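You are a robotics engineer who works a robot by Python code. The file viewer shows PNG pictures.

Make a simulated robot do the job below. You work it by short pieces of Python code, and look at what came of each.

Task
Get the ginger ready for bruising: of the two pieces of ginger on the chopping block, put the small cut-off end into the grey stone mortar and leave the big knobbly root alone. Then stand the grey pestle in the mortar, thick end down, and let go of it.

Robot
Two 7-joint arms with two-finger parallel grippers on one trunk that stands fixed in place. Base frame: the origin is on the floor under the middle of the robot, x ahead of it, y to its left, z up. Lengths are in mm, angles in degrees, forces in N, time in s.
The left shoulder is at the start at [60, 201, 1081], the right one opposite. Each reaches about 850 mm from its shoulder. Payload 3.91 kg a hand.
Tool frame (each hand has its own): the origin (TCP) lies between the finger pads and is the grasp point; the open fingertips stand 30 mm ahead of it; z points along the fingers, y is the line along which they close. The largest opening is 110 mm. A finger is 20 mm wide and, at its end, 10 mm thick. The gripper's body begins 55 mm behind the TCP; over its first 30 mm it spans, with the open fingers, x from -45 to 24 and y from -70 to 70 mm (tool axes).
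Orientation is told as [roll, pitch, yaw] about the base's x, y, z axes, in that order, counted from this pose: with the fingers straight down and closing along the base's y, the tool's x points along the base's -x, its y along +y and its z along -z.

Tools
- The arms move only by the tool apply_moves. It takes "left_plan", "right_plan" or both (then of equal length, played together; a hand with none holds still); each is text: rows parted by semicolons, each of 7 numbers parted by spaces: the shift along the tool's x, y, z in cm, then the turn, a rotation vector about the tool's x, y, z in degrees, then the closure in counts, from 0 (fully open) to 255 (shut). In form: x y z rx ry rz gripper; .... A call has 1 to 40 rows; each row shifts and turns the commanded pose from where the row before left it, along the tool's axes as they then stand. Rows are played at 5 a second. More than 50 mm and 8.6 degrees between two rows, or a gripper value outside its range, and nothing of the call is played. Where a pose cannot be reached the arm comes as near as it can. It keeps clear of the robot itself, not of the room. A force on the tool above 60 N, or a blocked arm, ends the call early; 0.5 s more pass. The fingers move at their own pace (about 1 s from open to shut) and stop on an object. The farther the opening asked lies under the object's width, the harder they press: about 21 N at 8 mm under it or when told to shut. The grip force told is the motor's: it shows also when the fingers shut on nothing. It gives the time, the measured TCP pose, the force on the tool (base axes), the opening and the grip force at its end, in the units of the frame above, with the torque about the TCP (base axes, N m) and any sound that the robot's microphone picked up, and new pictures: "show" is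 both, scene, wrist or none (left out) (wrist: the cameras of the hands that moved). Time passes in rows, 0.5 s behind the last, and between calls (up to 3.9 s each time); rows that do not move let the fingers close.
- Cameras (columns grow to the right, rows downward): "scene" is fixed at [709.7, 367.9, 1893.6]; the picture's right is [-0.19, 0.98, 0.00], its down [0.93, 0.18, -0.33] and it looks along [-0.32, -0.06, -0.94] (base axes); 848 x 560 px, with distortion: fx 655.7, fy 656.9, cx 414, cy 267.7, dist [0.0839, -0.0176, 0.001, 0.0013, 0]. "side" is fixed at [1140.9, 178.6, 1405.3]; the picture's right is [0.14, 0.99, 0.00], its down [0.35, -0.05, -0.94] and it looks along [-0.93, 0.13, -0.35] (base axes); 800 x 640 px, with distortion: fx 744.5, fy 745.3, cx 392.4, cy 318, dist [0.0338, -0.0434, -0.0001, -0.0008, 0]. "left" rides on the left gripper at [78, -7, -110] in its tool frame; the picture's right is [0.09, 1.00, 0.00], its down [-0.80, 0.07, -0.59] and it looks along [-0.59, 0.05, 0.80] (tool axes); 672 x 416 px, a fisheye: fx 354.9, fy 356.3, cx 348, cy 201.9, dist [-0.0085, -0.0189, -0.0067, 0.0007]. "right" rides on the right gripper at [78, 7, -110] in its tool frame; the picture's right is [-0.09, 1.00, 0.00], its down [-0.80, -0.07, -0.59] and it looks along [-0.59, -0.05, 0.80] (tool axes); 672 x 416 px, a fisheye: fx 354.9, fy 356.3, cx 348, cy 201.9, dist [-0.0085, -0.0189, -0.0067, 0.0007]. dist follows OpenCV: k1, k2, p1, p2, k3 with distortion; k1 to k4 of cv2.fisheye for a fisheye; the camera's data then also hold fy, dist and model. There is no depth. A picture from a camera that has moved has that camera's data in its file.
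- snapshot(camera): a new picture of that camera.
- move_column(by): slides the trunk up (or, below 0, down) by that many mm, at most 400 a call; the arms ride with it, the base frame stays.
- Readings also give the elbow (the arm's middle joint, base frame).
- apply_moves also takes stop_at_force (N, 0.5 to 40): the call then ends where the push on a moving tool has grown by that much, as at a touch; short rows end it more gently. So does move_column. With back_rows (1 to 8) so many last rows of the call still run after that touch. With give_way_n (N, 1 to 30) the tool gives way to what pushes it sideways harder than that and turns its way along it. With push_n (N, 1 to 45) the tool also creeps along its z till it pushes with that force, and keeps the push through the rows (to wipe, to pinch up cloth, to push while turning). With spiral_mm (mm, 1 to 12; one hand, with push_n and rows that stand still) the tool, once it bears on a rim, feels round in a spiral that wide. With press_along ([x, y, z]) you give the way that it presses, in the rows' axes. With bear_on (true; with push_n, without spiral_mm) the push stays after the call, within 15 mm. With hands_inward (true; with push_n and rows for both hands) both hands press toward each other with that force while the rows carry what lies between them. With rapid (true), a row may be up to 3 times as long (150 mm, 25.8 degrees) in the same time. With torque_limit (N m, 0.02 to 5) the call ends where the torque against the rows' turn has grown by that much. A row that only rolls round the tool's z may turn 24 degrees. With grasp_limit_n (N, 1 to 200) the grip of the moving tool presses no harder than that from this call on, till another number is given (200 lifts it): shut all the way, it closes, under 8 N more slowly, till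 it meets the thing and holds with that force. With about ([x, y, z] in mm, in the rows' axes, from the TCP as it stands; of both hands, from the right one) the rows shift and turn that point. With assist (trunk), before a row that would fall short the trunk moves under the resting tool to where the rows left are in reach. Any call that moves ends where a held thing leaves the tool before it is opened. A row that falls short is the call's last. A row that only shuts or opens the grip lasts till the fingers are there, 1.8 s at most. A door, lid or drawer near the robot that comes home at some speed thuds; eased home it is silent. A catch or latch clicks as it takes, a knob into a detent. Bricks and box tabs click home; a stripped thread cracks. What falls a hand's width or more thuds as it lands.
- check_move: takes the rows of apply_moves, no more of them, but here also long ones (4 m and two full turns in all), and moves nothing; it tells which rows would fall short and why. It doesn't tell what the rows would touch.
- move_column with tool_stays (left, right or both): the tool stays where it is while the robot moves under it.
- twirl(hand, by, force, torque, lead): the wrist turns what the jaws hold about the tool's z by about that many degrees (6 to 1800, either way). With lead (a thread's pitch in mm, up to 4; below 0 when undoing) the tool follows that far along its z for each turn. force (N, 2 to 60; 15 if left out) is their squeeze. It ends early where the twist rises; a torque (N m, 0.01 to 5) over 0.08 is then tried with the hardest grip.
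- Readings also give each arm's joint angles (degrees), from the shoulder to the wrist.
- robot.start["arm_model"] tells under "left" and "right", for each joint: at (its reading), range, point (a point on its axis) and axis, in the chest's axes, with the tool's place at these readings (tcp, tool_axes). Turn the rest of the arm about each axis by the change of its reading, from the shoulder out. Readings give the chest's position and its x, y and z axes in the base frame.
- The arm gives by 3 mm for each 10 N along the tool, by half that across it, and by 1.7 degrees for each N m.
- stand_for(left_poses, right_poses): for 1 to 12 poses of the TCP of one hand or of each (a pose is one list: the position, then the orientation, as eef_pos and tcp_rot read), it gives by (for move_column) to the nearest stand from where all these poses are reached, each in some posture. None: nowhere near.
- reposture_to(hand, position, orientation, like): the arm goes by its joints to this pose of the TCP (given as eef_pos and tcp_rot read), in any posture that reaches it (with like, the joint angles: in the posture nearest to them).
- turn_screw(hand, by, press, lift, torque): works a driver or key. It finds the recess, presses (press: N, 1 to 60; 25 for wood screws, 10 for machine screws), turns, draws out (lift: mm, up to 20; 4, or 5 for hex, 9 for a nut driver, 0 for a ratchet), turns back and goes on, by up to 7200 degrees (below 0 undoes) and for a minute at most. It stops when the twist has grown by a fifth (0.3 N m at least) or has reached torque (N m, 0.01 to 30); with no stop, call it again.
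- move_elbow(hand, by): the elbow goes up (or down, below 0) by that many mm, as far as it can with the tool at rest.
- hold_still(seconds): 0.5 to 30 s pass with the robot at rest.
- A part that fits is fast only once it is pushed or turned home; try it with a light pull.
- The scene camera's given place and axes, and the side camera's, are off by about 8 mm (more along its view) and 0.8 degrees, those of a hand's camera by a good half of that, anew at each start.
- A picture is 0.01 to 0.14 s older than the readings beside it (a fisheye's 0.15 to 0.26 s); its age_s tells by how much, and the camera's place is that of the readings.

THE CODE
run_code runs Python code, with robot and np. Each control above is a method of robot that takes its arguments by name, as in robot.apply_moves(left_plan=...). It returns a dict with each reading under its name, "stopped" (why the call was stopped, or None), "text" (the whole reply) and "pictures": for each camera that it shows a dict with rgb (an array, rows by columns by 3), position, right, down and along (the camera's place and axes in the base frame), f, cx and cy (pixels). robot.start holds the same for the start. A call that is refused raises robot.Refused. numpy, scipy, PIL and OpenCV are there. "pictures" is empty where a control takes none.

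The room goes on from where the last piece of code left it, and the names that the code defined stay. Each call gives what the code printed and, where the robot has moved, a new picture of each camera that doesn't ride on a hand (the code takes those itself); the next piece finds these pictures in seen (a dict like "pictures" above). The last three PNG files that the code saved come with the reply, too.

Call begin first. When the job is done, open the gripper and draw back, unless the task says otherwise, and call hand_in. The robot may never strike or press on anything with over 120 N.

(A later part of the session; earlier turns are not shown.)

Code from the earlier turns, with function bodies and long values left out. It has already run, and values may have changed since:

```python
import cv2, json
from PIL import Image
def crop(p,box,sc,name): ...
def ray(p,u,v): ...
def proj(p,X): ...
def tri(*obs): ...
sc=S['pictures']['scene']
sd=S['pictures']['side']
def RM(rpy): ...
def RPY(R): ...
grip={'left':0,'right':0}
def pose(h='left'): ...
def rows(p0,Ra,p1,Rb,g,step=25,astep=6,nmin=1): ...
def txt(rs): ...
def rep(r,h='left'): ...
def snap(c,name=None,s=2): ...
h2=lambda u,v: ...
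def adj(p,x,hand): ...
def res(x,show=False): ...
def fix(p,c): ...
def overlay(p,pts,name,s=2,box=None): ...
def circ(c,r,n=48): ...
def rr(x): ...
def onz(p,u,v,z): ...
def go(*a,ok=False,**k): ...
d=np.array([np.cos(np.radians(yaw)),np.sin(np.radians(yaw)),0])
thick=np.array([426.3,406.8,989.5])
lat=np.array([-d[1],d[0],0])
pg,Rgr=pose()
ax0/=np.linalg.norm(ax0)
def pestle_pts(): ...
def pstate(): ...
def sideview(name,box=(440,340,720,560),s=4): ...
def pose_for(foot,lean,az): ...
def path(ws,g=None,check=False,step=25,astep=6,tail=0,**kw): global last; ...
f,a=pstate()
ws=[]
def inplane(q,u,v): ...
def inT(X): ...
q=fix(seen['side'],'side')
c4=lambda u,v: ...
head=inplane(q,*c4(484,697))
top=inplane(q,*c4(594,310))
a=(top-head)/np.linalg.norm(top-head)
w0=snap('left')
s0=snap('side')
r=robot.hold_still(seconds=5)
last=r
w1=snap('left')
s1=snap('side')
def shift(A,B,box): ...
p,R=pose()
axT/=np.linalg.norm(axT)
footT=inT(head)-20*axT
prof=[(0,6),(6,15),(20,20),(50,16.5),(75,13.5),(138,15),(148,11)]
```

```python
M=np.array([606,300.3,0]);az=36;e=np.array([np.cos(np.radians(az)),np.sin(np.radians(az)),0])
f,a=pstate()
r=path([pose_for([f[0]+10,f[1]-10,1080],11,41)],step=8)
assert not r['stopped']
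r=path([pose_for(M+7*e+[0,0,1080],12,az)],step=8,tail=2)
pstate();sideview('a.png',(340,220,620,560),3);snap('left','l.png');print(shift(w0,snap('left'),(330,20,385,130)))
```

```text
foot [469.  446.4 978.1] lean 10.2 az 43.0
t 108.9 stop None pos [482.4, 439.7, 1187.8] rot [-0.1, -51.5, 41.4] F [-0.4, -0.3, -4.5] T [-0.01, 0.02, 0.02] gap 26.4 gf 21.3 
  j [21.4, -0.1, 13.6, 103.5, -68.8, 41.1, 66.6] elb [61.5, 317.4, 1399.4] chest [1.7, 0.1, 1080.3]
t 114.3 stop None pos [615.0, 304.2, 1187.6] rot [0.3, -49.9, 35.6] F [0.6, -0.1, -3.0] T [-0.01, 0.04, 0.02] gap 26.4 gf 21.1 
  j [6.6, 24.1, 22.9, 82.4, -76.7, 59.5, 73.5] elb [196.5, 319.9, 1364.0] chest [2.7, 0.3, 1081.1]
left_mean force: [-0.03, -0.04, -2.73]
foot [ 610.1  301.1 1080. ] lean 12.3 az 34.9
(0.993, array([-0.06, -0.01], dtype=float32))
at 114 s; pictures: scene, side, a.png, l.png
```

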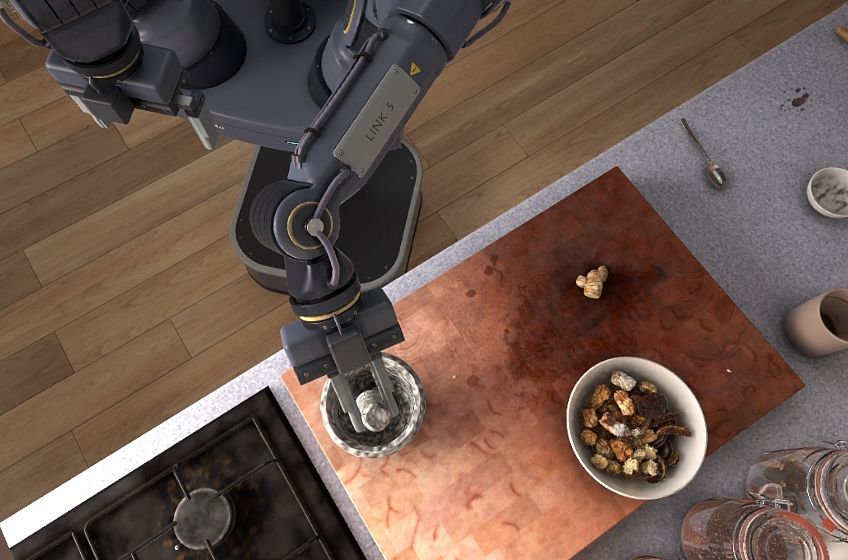

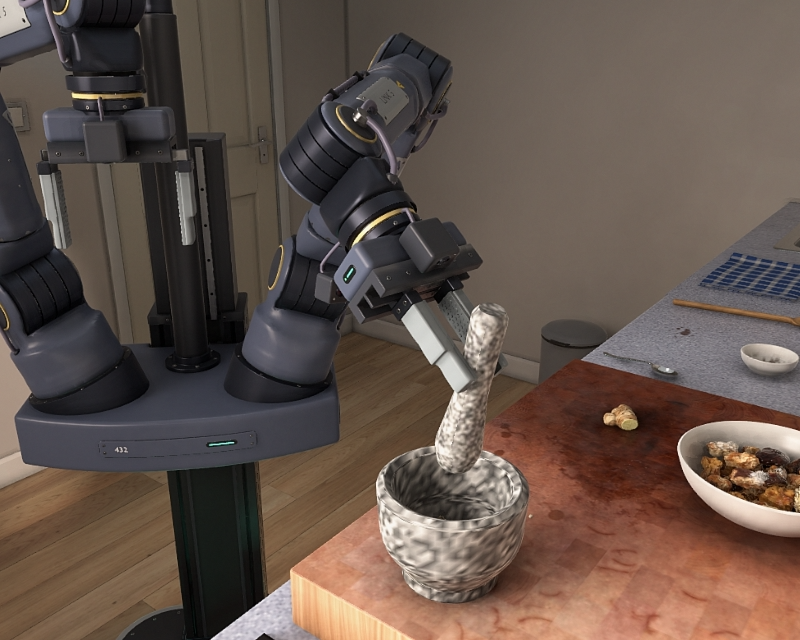

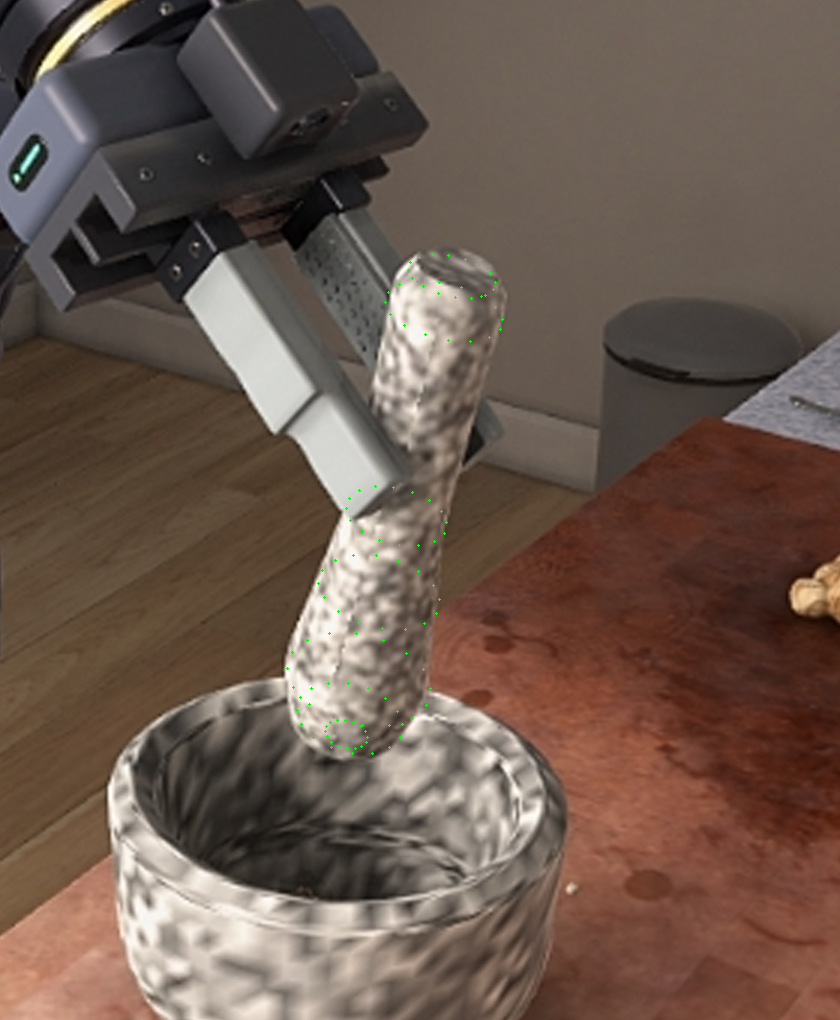

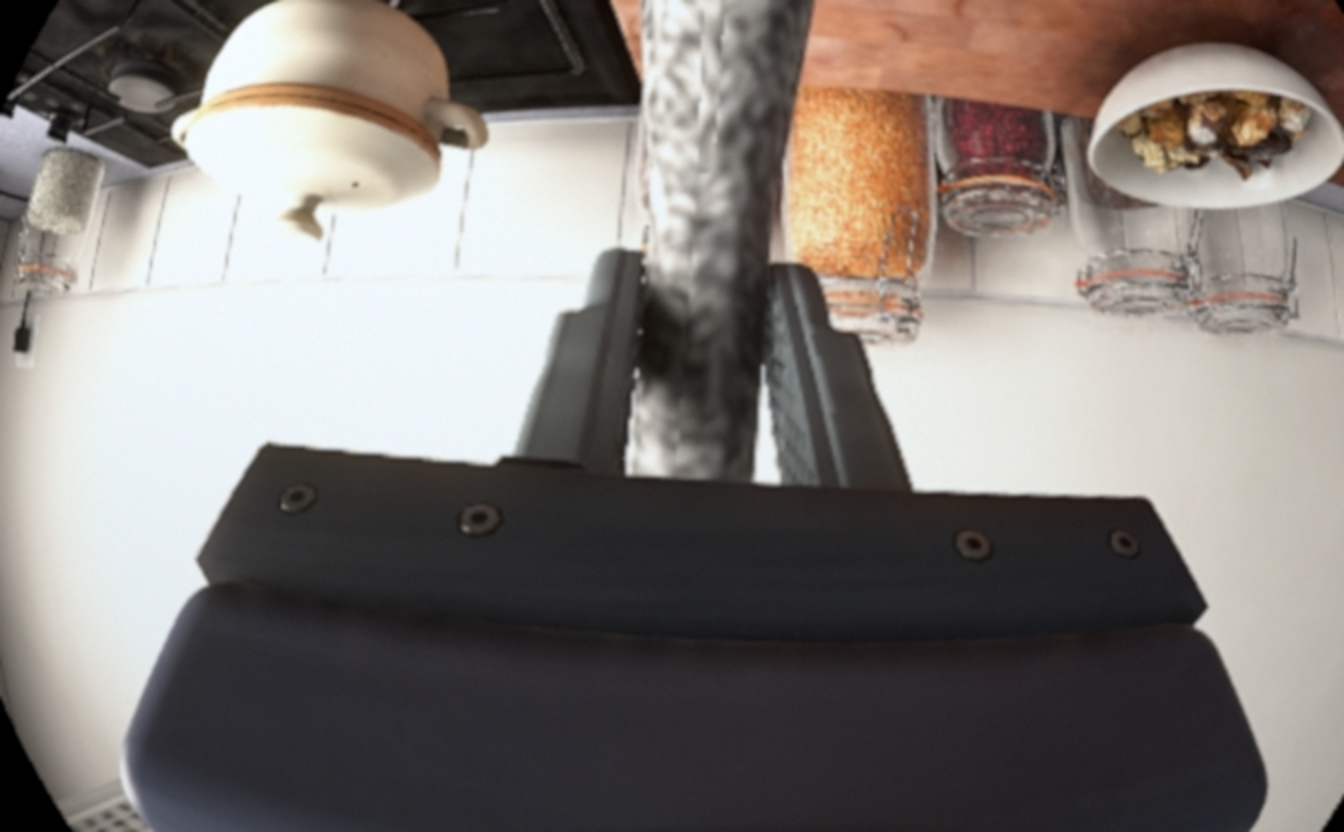

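```python
r=path([pose_for(M+6*e+[0,0,1025],20,az)],step=5,astep=2,tail=2)
assert not r['stopped']
pstate()
r=path([pose_for(M+6*e+[0,0,988],20,az)],step=1.5,stop_at_force=2.5)
pstate()
r=robot.hold_still(seconds=1);last=r;rep(r);print([l for l in r['text'].split('\n') if 'left_mean' in l])
sideview('a.png',(340,320,620,620),3)
q=fix(snap('scene'),'scene');overlay(q,[],'b.png',5,(290,310,470,480));print(shift(w0,snap('left'),(330,20,385,130)))
```

```text
t 117.2 stop None pos [629.6, 317.4, 1131.7] rot [0.0, -42.1, 35.8] F [-0.6, -0.2, -2.9] T [0.01, 0.01, 0.04] gap 26.4 gf 21.0 
  j [10.0, 29.4, 22.2, 79.8, -71.3, 57.3, 69.6] elb [224.5, 330.0, 1348.8] chest [2.8, 0.3, 1081.1]
left_mean force: [-0.18, -0.02, -3.86]
foot [ 613.1  305.5 1025.9] lean 20.1 az 35.8
t 122.2 stop stopped in row 22 (left hand): the force on the tool changed by as much as was asked; the commanded pose now lies on the row's line, as far along as the tool got pos [625.1, 316.0, 1100.6] rot [0.1, -42.2, 36.2] F [-0.4, 0.2, -2.6] T [0.0, 0.08, -0.01] gap 26.4 gf 21.0 
  j [9.9, 30.5, 20.2, 83.6, -74.1, 54.4, 74.9] elb [230.2, 328.7, 1344.2] chest [2.7, 0.3, 1081.1]
foot [608.8 304.2 994.8] lean 20.0 az 36.1
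t 123.2 stop None pos [624.7, 315.9, 1101.1] rot [0.0, -42.2, 36.4] F [0.1, -0.5, -2.6] T [0.0, -0.04, -0.01] gap 26.4 gf 20.7 
  j [10.0, 30.3, 20.2, 83.8, -74.2, 54.3, 75.0] elb [228.1, 328.8, 1345.0] chest [2.8, 0.3, 1081.1]
['left_mean force: [-0.24, -0.29, -3.07]']
(0.902, array([0.88, 1.01], dtype=float32))
at 123 s; pictures: scene, side, a.png, b.png
```

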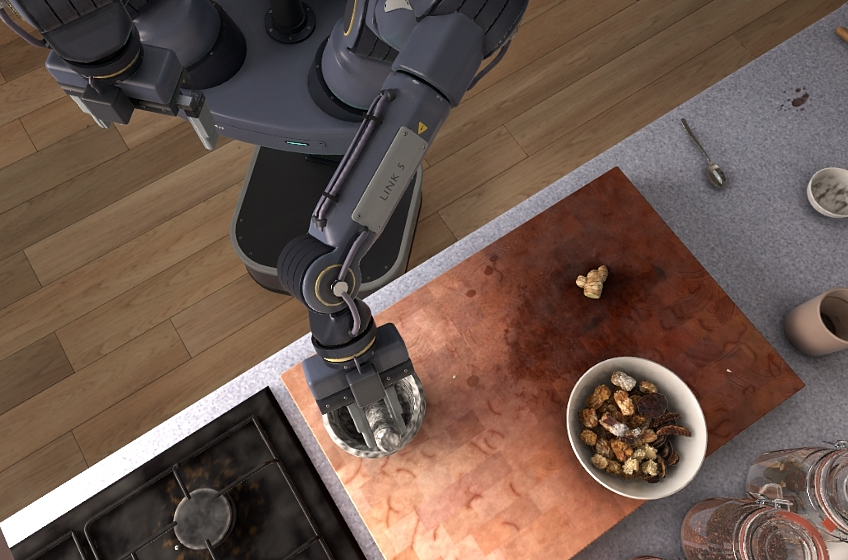

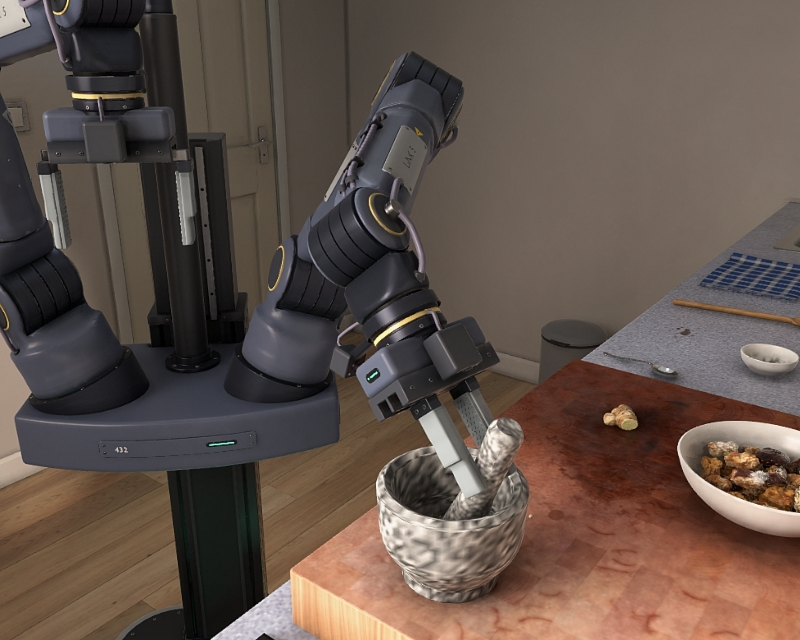

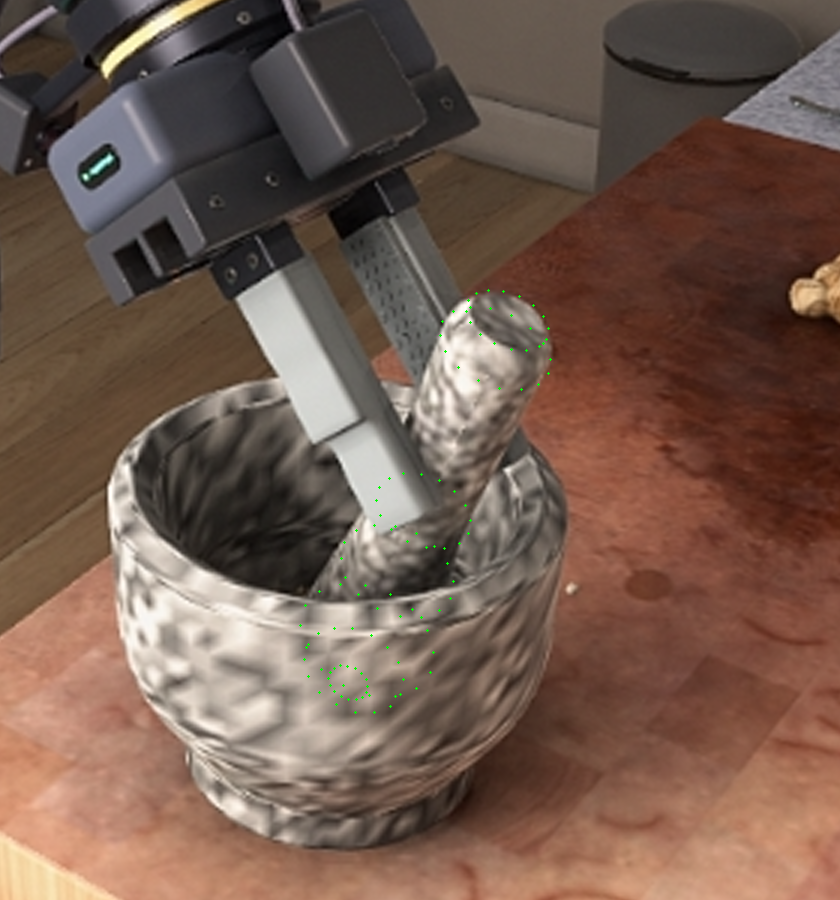

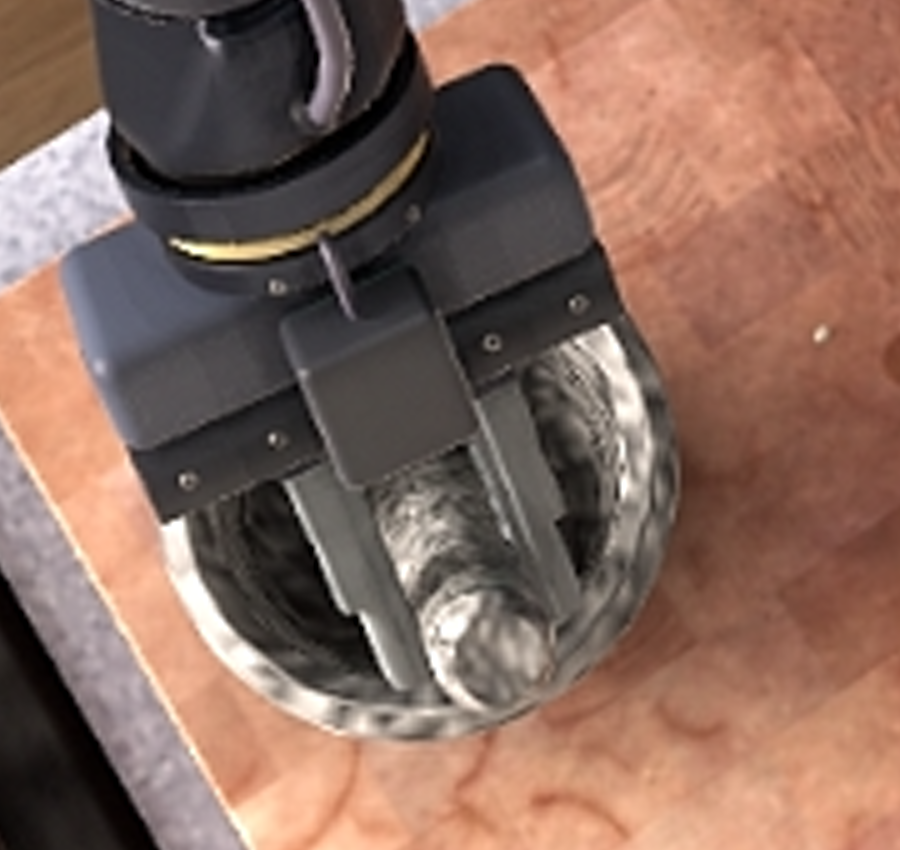

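```python
def hp(head,ln):
    _,_,a=pose_for([0,0,0],ln,az);return pose_for(np.array(head)-20*a,ln,az)
def info():
    f,a=pstate();h=f+20*a;p,R=pose();c=p+R@np.array([10,0,30.])
    print('head r,lat,z',((h-M)@e).round(1),((h-M)@np.array([-e[1],e[0],0])).round(1),h[2].round(1),'low corner r,z',((c-M)@e).round(1),c[2].round(1));return h
h=info()
head=M+15*e+[0,0,h[2]+1.5]
r=path([hp(head,23)],step=1.5,astep=.7,tail=2,stop_at_force=2.5)
h=info()
if not r['stopped']:
    r=path([hp(head,ln) for ln in np.arange(23.5,31.1,.5)],stop_at_force=2)
    info()
r=robot.hold_still(seconds=1);last=r;rep(r);print([l for l in r['text'].split('\n') if 'left_mean' in l])
sideview('a.png',(340,320,620,620),3)
q=fix(snap('scene'),'scene');overlay(q,[],'b.png',5,(290,310,470,480));snap('left','l.png');
```

```text
foot [608.5 303.9 995.3] lean 20.0 az 36.4
head r,lat,z 11.0 1.5 1014.1 low corner r,z 37.0 1072.2
t 124.9 stop None pos [633.1, 319.5, 1100.8] rot [0.0, -39.5, 36.1] F [0.9, -0.4, -2.7] T [-0.02, -0.04, 0.04] gap 26.4 gf 20.5 
  j [10.9, 32.1, 21.3, 79.4, -70.0, 56.0, 69.6] elb [234.6, 331.7, 1339.9] chest [2.8, 0.4, 1081.1]
left_mean force: [0.1, 0.49, -3.13]
foot [612.8 304.7 996.1] lean 22.7 az 36.1
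head r,lat,z 15.8 -0.4 1014.5 low corner r,z 44.6 1071.3
t 127.0 stop stopped in row 8 (left hand): the force on the tool changed by as much as was asked; the commanded pose now lies on the row's line, as far along as the tool got pos [637.0, 321.5, 1103.2] rot [0.2, -35.6, 35.6] F [0.7, 0.1, -2.7] T [-0.02, 0.01, -0.01] gap 26.4 gf 21.2 
  j [11.9, 33.5, 22.7, 75.1, -65.1, 59.0, 63.6] elb [243.5, 336.5, 1332.1] chest [2.8, 0.4, 1081.1]
foot [ 610.7  303.  1000.4] lean 26.6 az 35.4
head r,lat,z 14.3 -0.7 1018.3 low corner r,z 46.9 1073.0
t 128.1 stop None pos [637.0, 321.6, 1103.3] rot [0.2, -35.6, 35.6] F [0.8, 0.1, -3.4] T [-0.01, 0.03, -0.01] gap 26.4 gf 20.6 
  j [11.9, 33.5, 22.7, 75.1, -65.1, 59.0, 63.6] elb [243.5, 336.5, 1332.1] chest [2.8, 0.4, 1081.1]
['left_mean force: [0.07, -0.06, -3.23]']
at 128 s; pictures: scene, side, a.png, b.png, l.png
```

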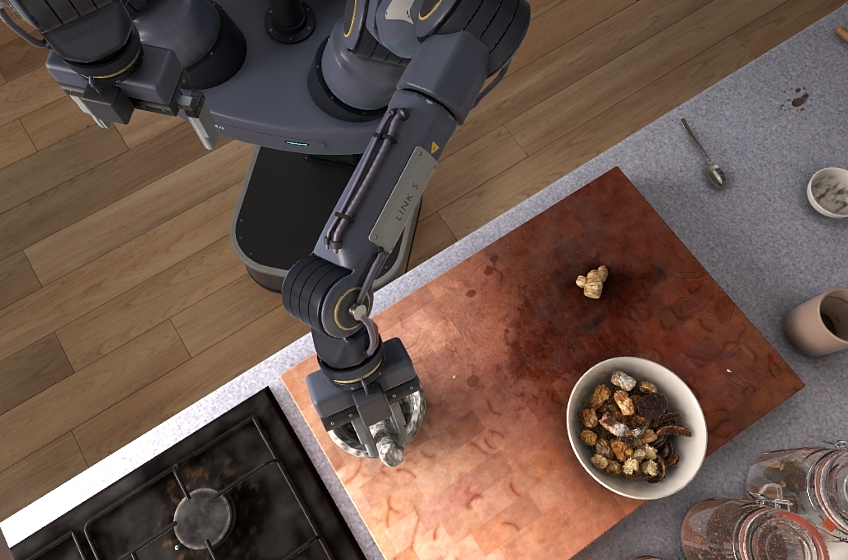

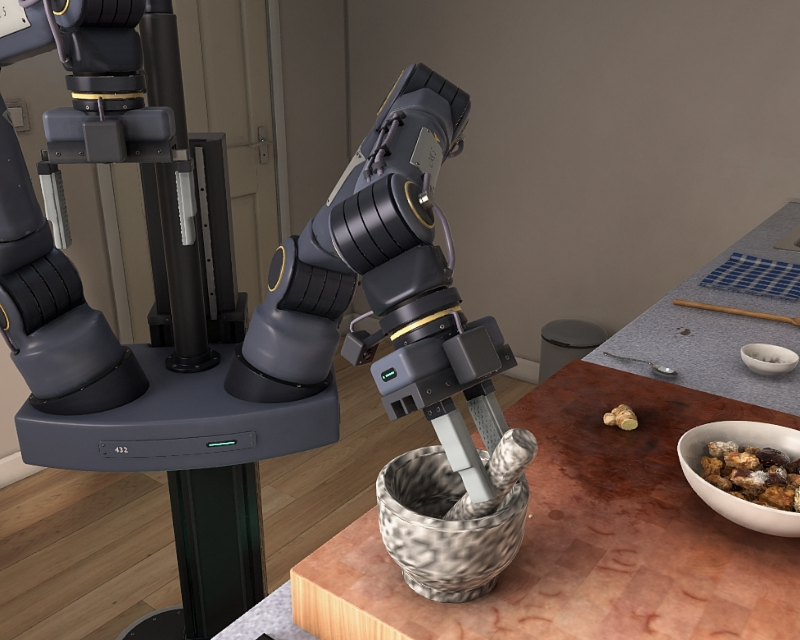

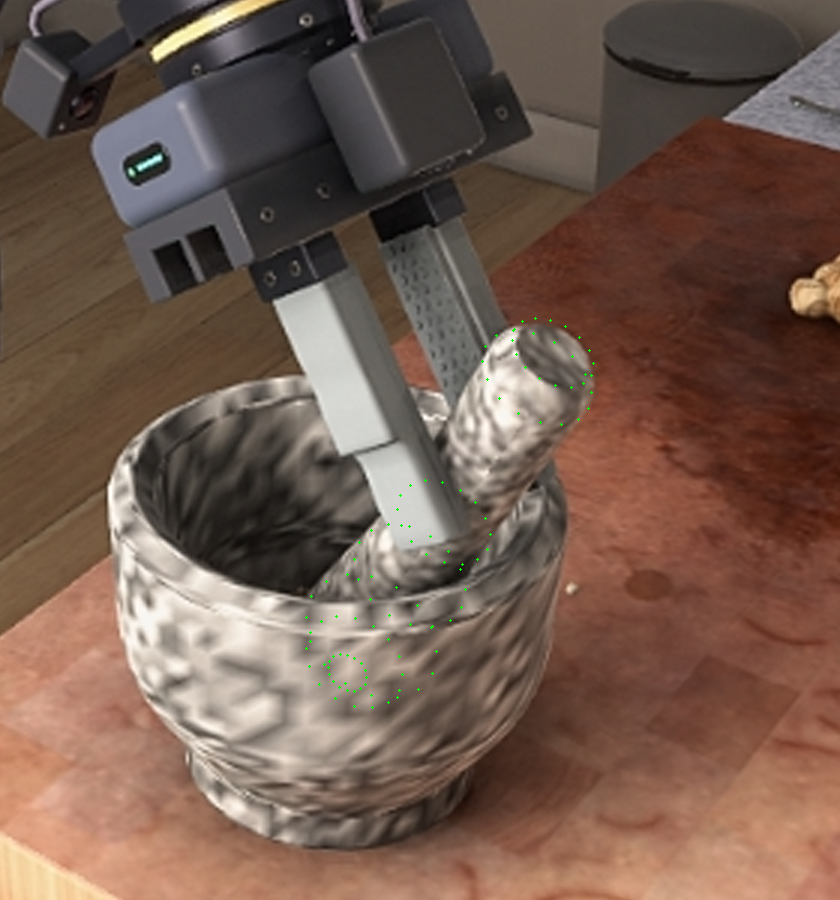

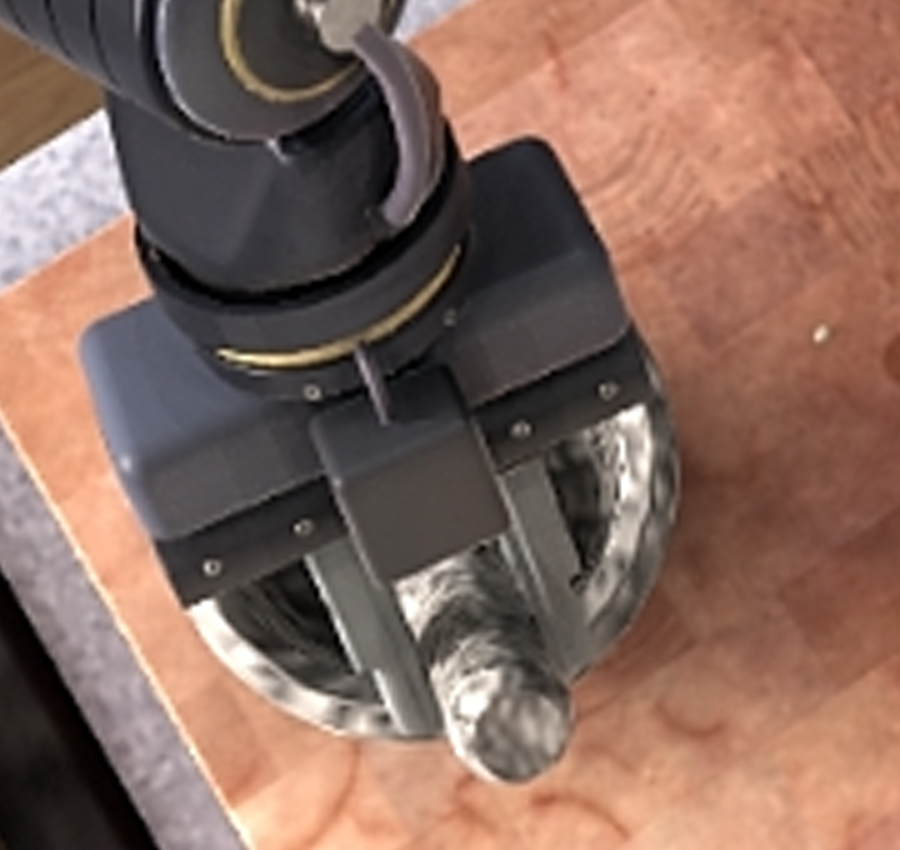

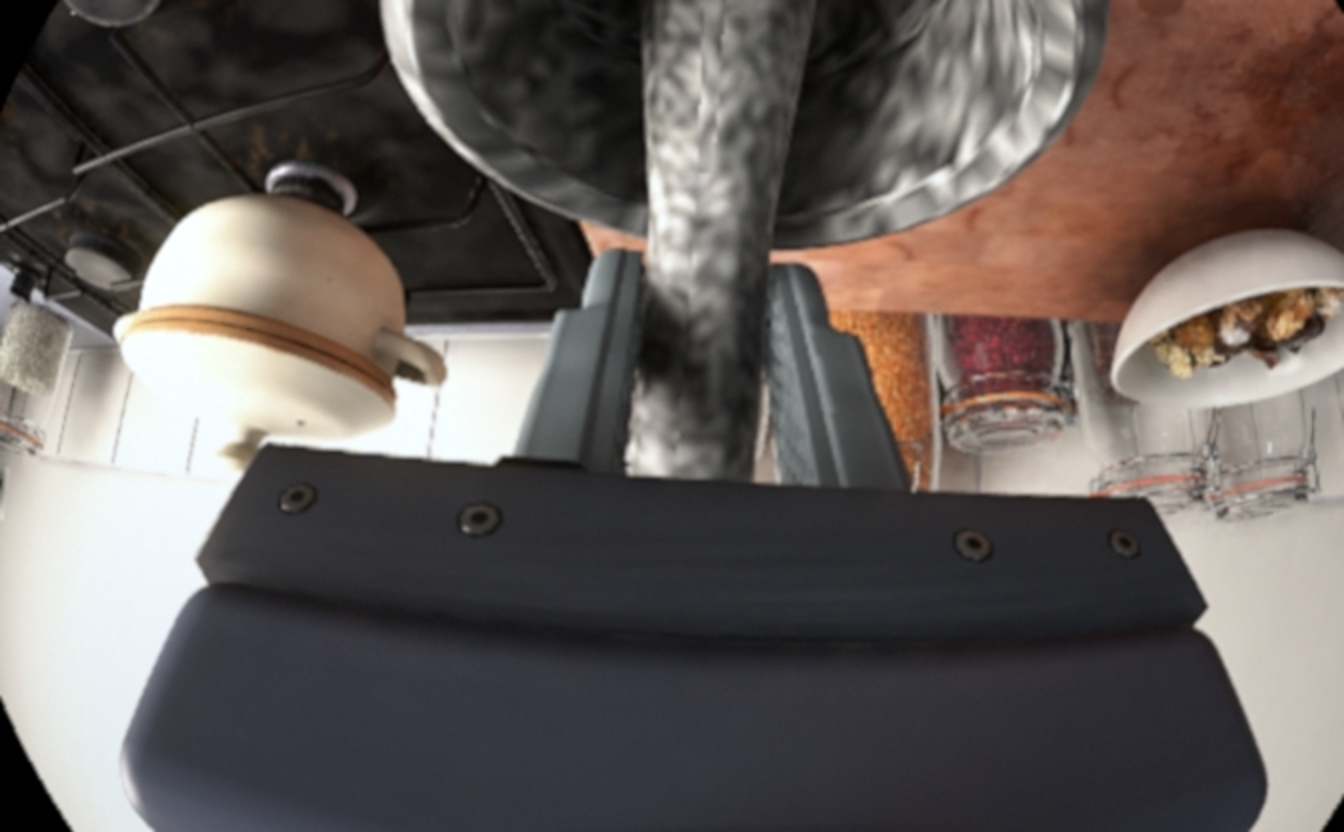

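```python
def mf(r): return np.array(r['left_mean force'])
for i in range(6):
    p,R=pose()
    dv=R.T@(np.array([0,0,-1.2])+0.2*e)/10
    r=robot.apply_moves(left_plan=txt([list(dv)+[0,0,0,255]]+[[0]*6+[255]]*4));last=r
    print(mf(r),r['left_torque'],r['left_finger_gap']);info()
    if mf(r)[2]>-1.0: break
sideview('a.png',(340,320,620,620),3);
```

```text
[-0.74 -0.26 -2.55] [-0.01, 0.08, -0.02] 26.4
foot [609.7 303.2 999. ] lean 26.7 az 35.4
head r,lat,z 13.7 0.1 1016.8 low corner r,z 46.3 1071.5
[-2.29 -1.75 -0.53] [-0.03, 0.04, -0.04] 26.4
foot [608.9 301.8 996.8] lean 26.7 az 35.5
head r,lat,z 12.2 -0.6 1014.6 low corner r,z 44.9 1069.3
at 131 s; pictures: scene, side, a.png
```

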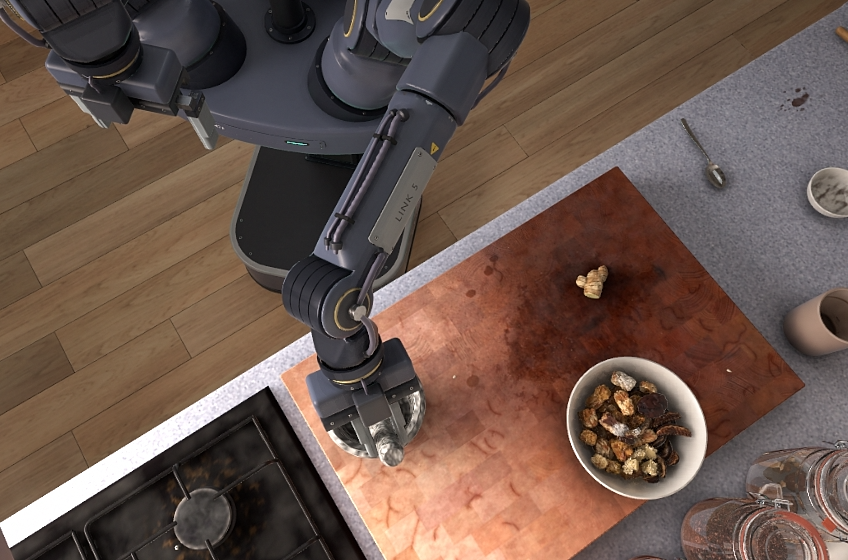

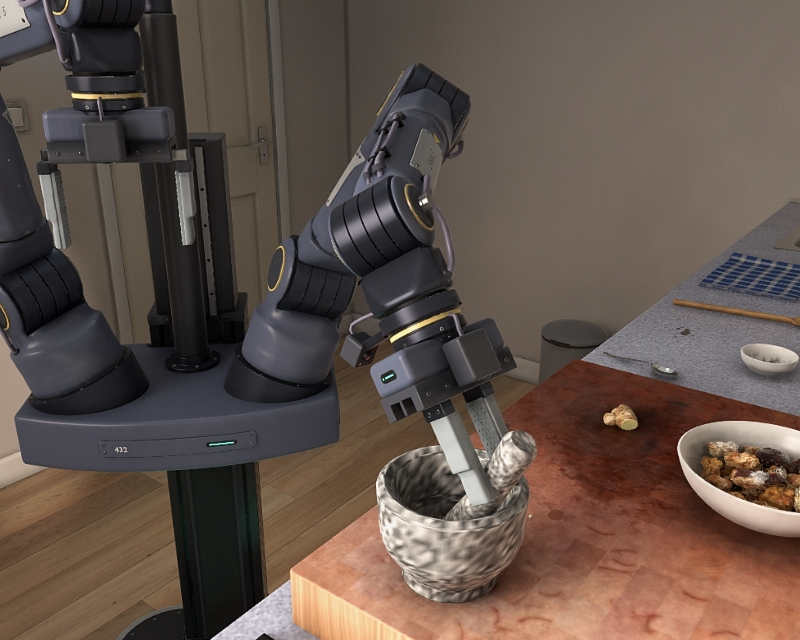

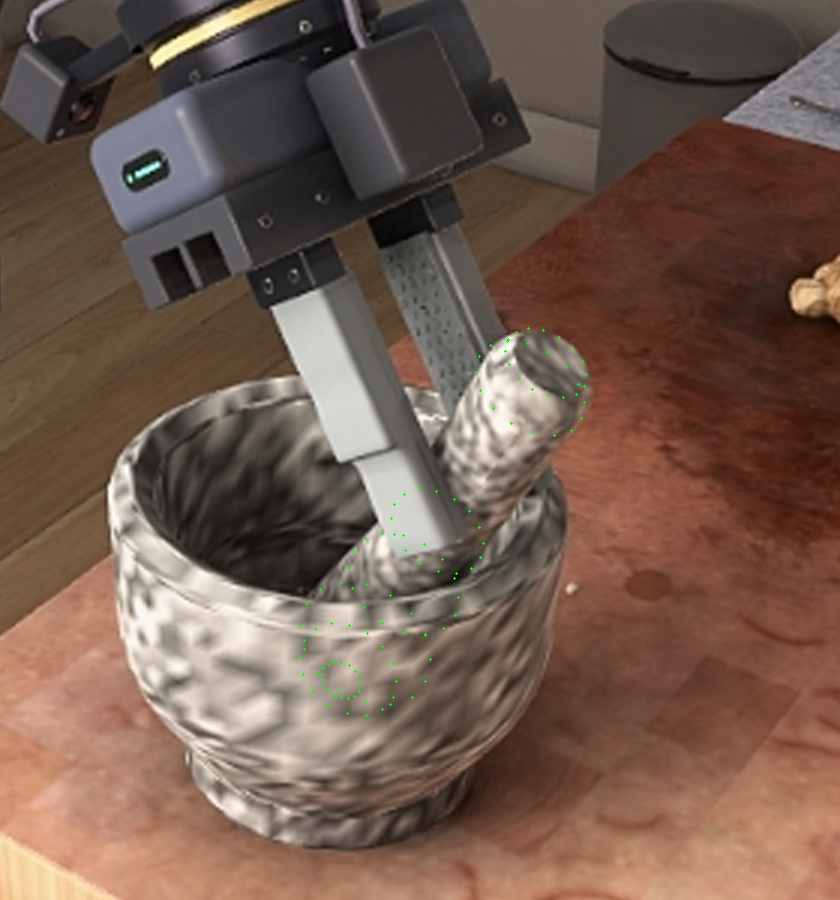

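```python
r=robot.apply_moves(left_plan=txt([[0]*6+[g] for g in (205,200,196,193,190,187,184,180,175,170,170,170,170)]));last=r;grip['left']=170;rep(r);print(mf(r))
sideview('a.png',(340,320,620,620),3);snap('left','l.png');
```

```text
t 134.3 stop None pos [635.4, 321.9, 1098.2] rot [-0.1, -35.1, 35.8] F [-1.2, -0.3, 1.1] T [-0.02, -0.01, 0.01] gap 37.0 gf 0.0 
  j [12.1, 33.8, 22.7, 75.1, -64.9, 58.6, 63.5] elb [242.0, 337.5, 1329.9] chest [2.6, 0.3, 1081.1]
[-0.29 -0.29 -0.36]
at 134 s; pictures: scene, side, a.png, l.png
```

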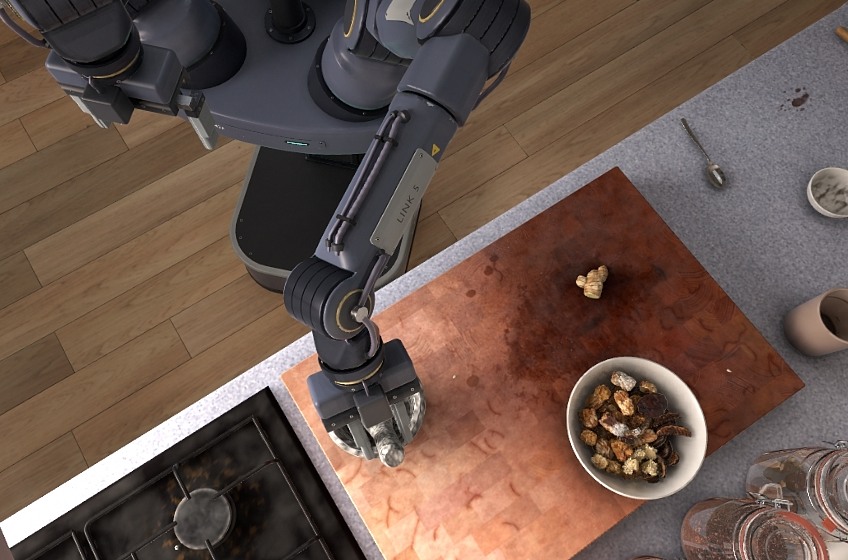

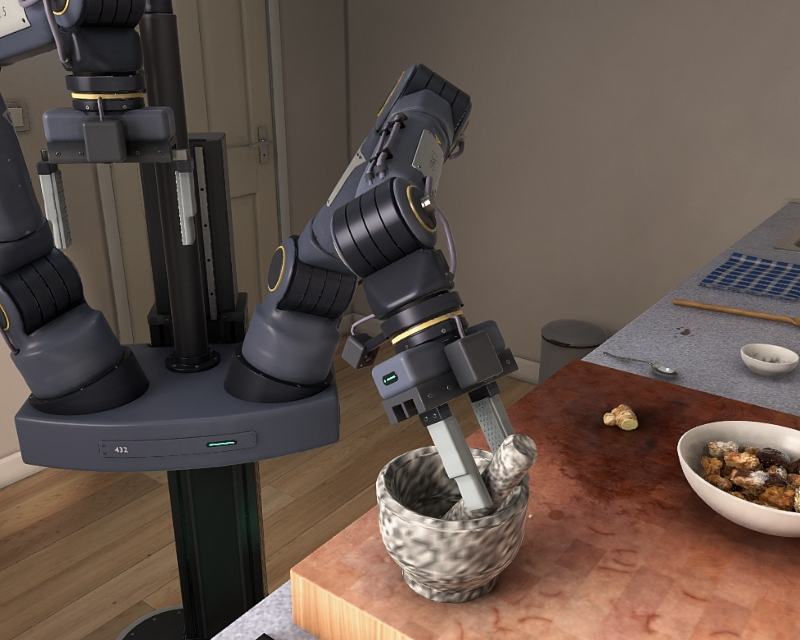

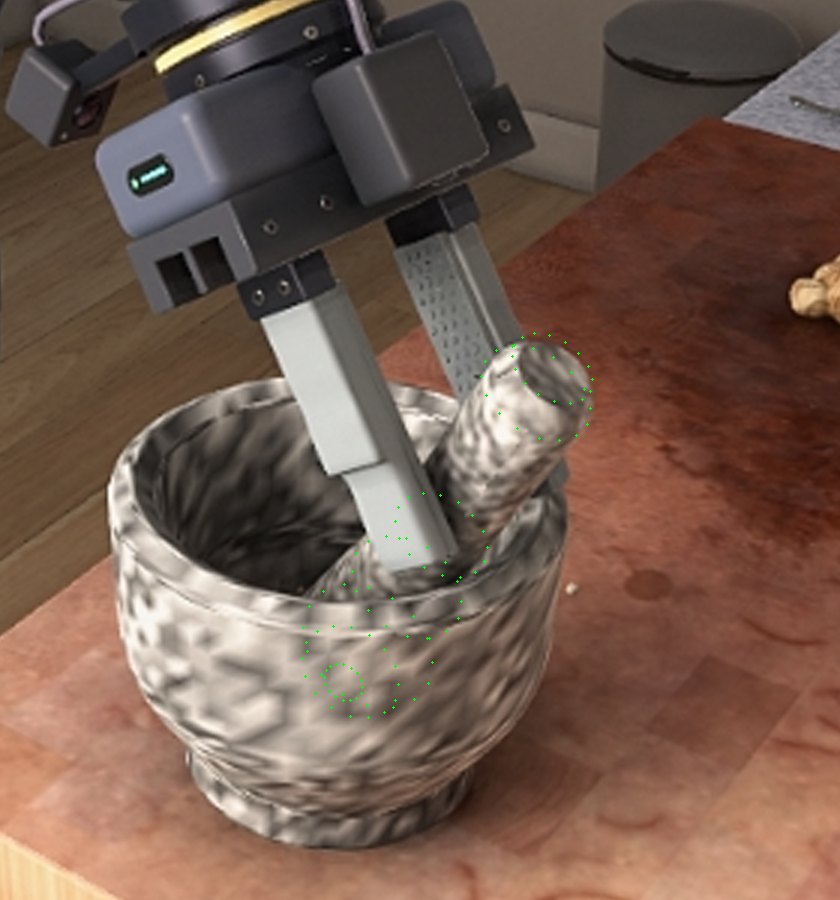

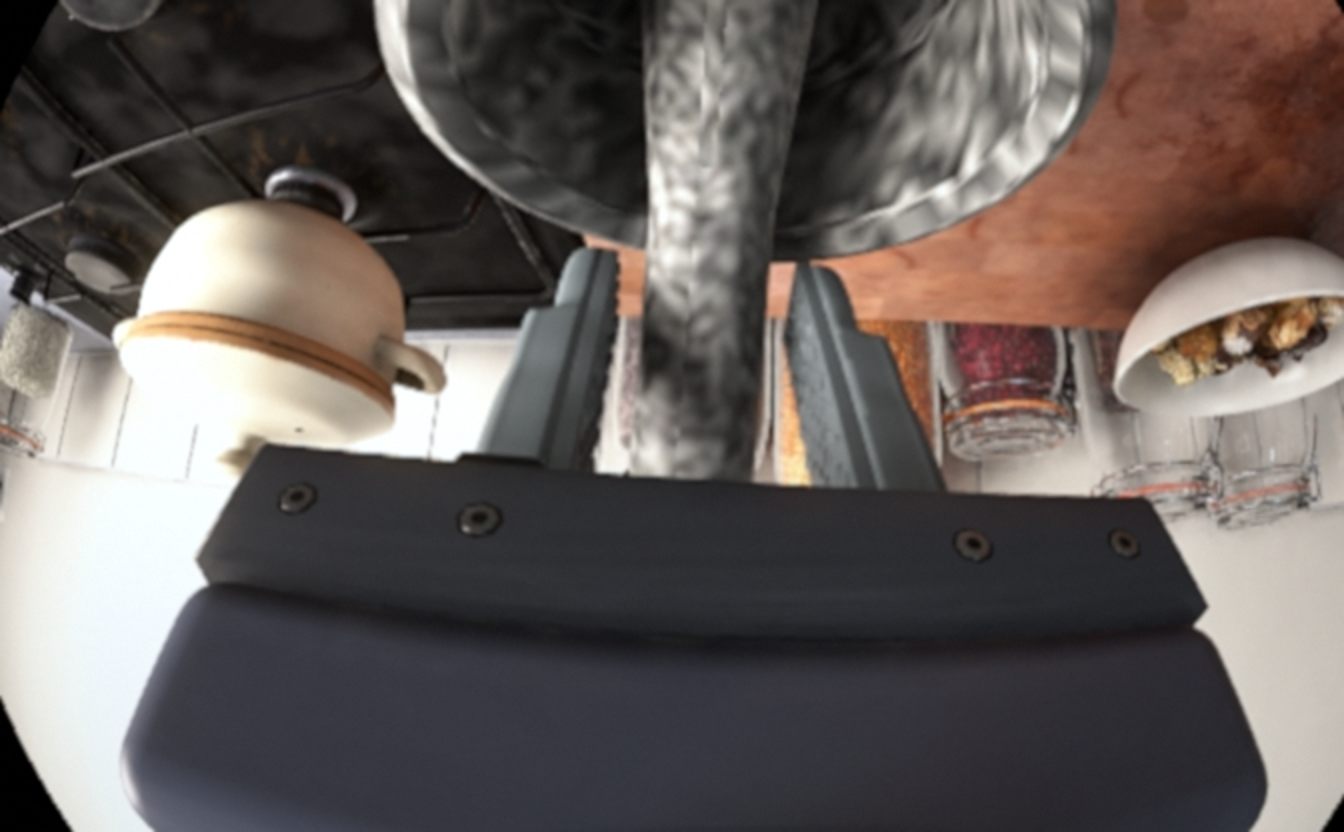

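```python
p,R=pose()
r=go(p-6*R[:,2],R,g=140,step=2,tail=2)
r=go(p-80*R[:,2],R,g=140,step=8)
r=go([585,290,1200],[0,0,36],g=0,step=12,astep=4,tail=2)
snap('left','l.png')
r=go([380,400,1260],[0,0,10],g=0,step=20,astep=4,tail=2)
sA=snap('side')
r=robot.hold_still(seconds=8);last=r;rep(r)
sB=snap('side');cB=snap('scene')
print('pestle shift',shift(sA,sB,(490,430,540,490)))
print('mortar shift',shift(sd,sB,(385,525,500,590)),'root shift',shift(sc,cB,(574,262,612,299)))
a=np.array(Image.fromarray(cB['rgb']).crop((300,330,460,490)).resize((800,800),Image.BICUBIC))
b=np.array(Image.fromarray(sB['rgb']).crop((360,410,560,610)).resize((800,800),Image.BICUBIC))
Image.fromarray(np.hstack([a,b])).save('a.png')
```

```text
t 135.4 stop None pos [633.7, 319.7, 1104.9] rot [-0.1, -35.1, 35.7] F [0.0, 0.4, -0.7] T [0.01, 0.03, 0.04] gap 50.1 gf 0.1 
  j [11.9, 33.1, 22.9, 75.2, -64.4, 59.3, 63.2] elb [242.7, 335.6, 1333.3] chest [2.6, 0.3, 1081.1]
t 137.9 stop None pos [597.3, 292.5, 1162.7] rot [-0.1, -35.1, 35.7] F [-1.2, -0.1, 0.5] T [0.0, -0.01, -0.02] gap 50.1 gf 0.0 
  j [8.2, 25.7, 24.4, 77.8, -60.8, 65.9, 62.8] elb [203.0, 328.7, 1357.3] chest [2.4, 0.2, 1081.1]
t 140.5 stop None pos [585.0, 292.0, 1200.6] rot [0.1, -0.4, 36.5] F [0.2, -0.8, 0.2] T [-0.01, -0.01, 0.0] gap 110.0 gf 0.1 
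  j [5.8, 42.2, 27.5, 34.3, -40.1, 108.1, 39.9] elb [286.3, 308.3, 1306.5] chest [2.8, 0.2, 1081.1]
t 143.6 stop None pos [379.3, 402.5, 1260.0] rot [-0.4, 0.1, 10.1] F [-0.4, -0.3, -0.2] T [-0.01, -0.01, 0.03] gap 110.0 gf 0.0 
  j [37.6, 4.7, 30.7, 68.5, -22.7, 103.6, -3.1] elb [82.7, 332.3, 1391.0] chest [0.9, 0.9, 1080.9]
t 151.6 stop None pos [379.4, 402.5, 1259.9] rot [-0.4, 0.1, 10.1] F [-0.4, -0.1, -1.2] T [0.02, 0.01, 0.0] gap 110.0 gf 0.1 
  j [37.5, 4.7, 30.7, 68.5, -22.8, 103.7, -3.0] elb [82.7, 332.3, 1391.0] chest [0.9, 0.9, 1080.9]
pestle shift (1.0, array([0.  , 0.01], dtype=float32))
mortar shift (1.0, array([0.02, 0.01], dtype=float32)) root shift (0.997, array([-0.08,  0.13], dtype=float32))
at 152 s; pictures: scene, side, l.png, a.png
```

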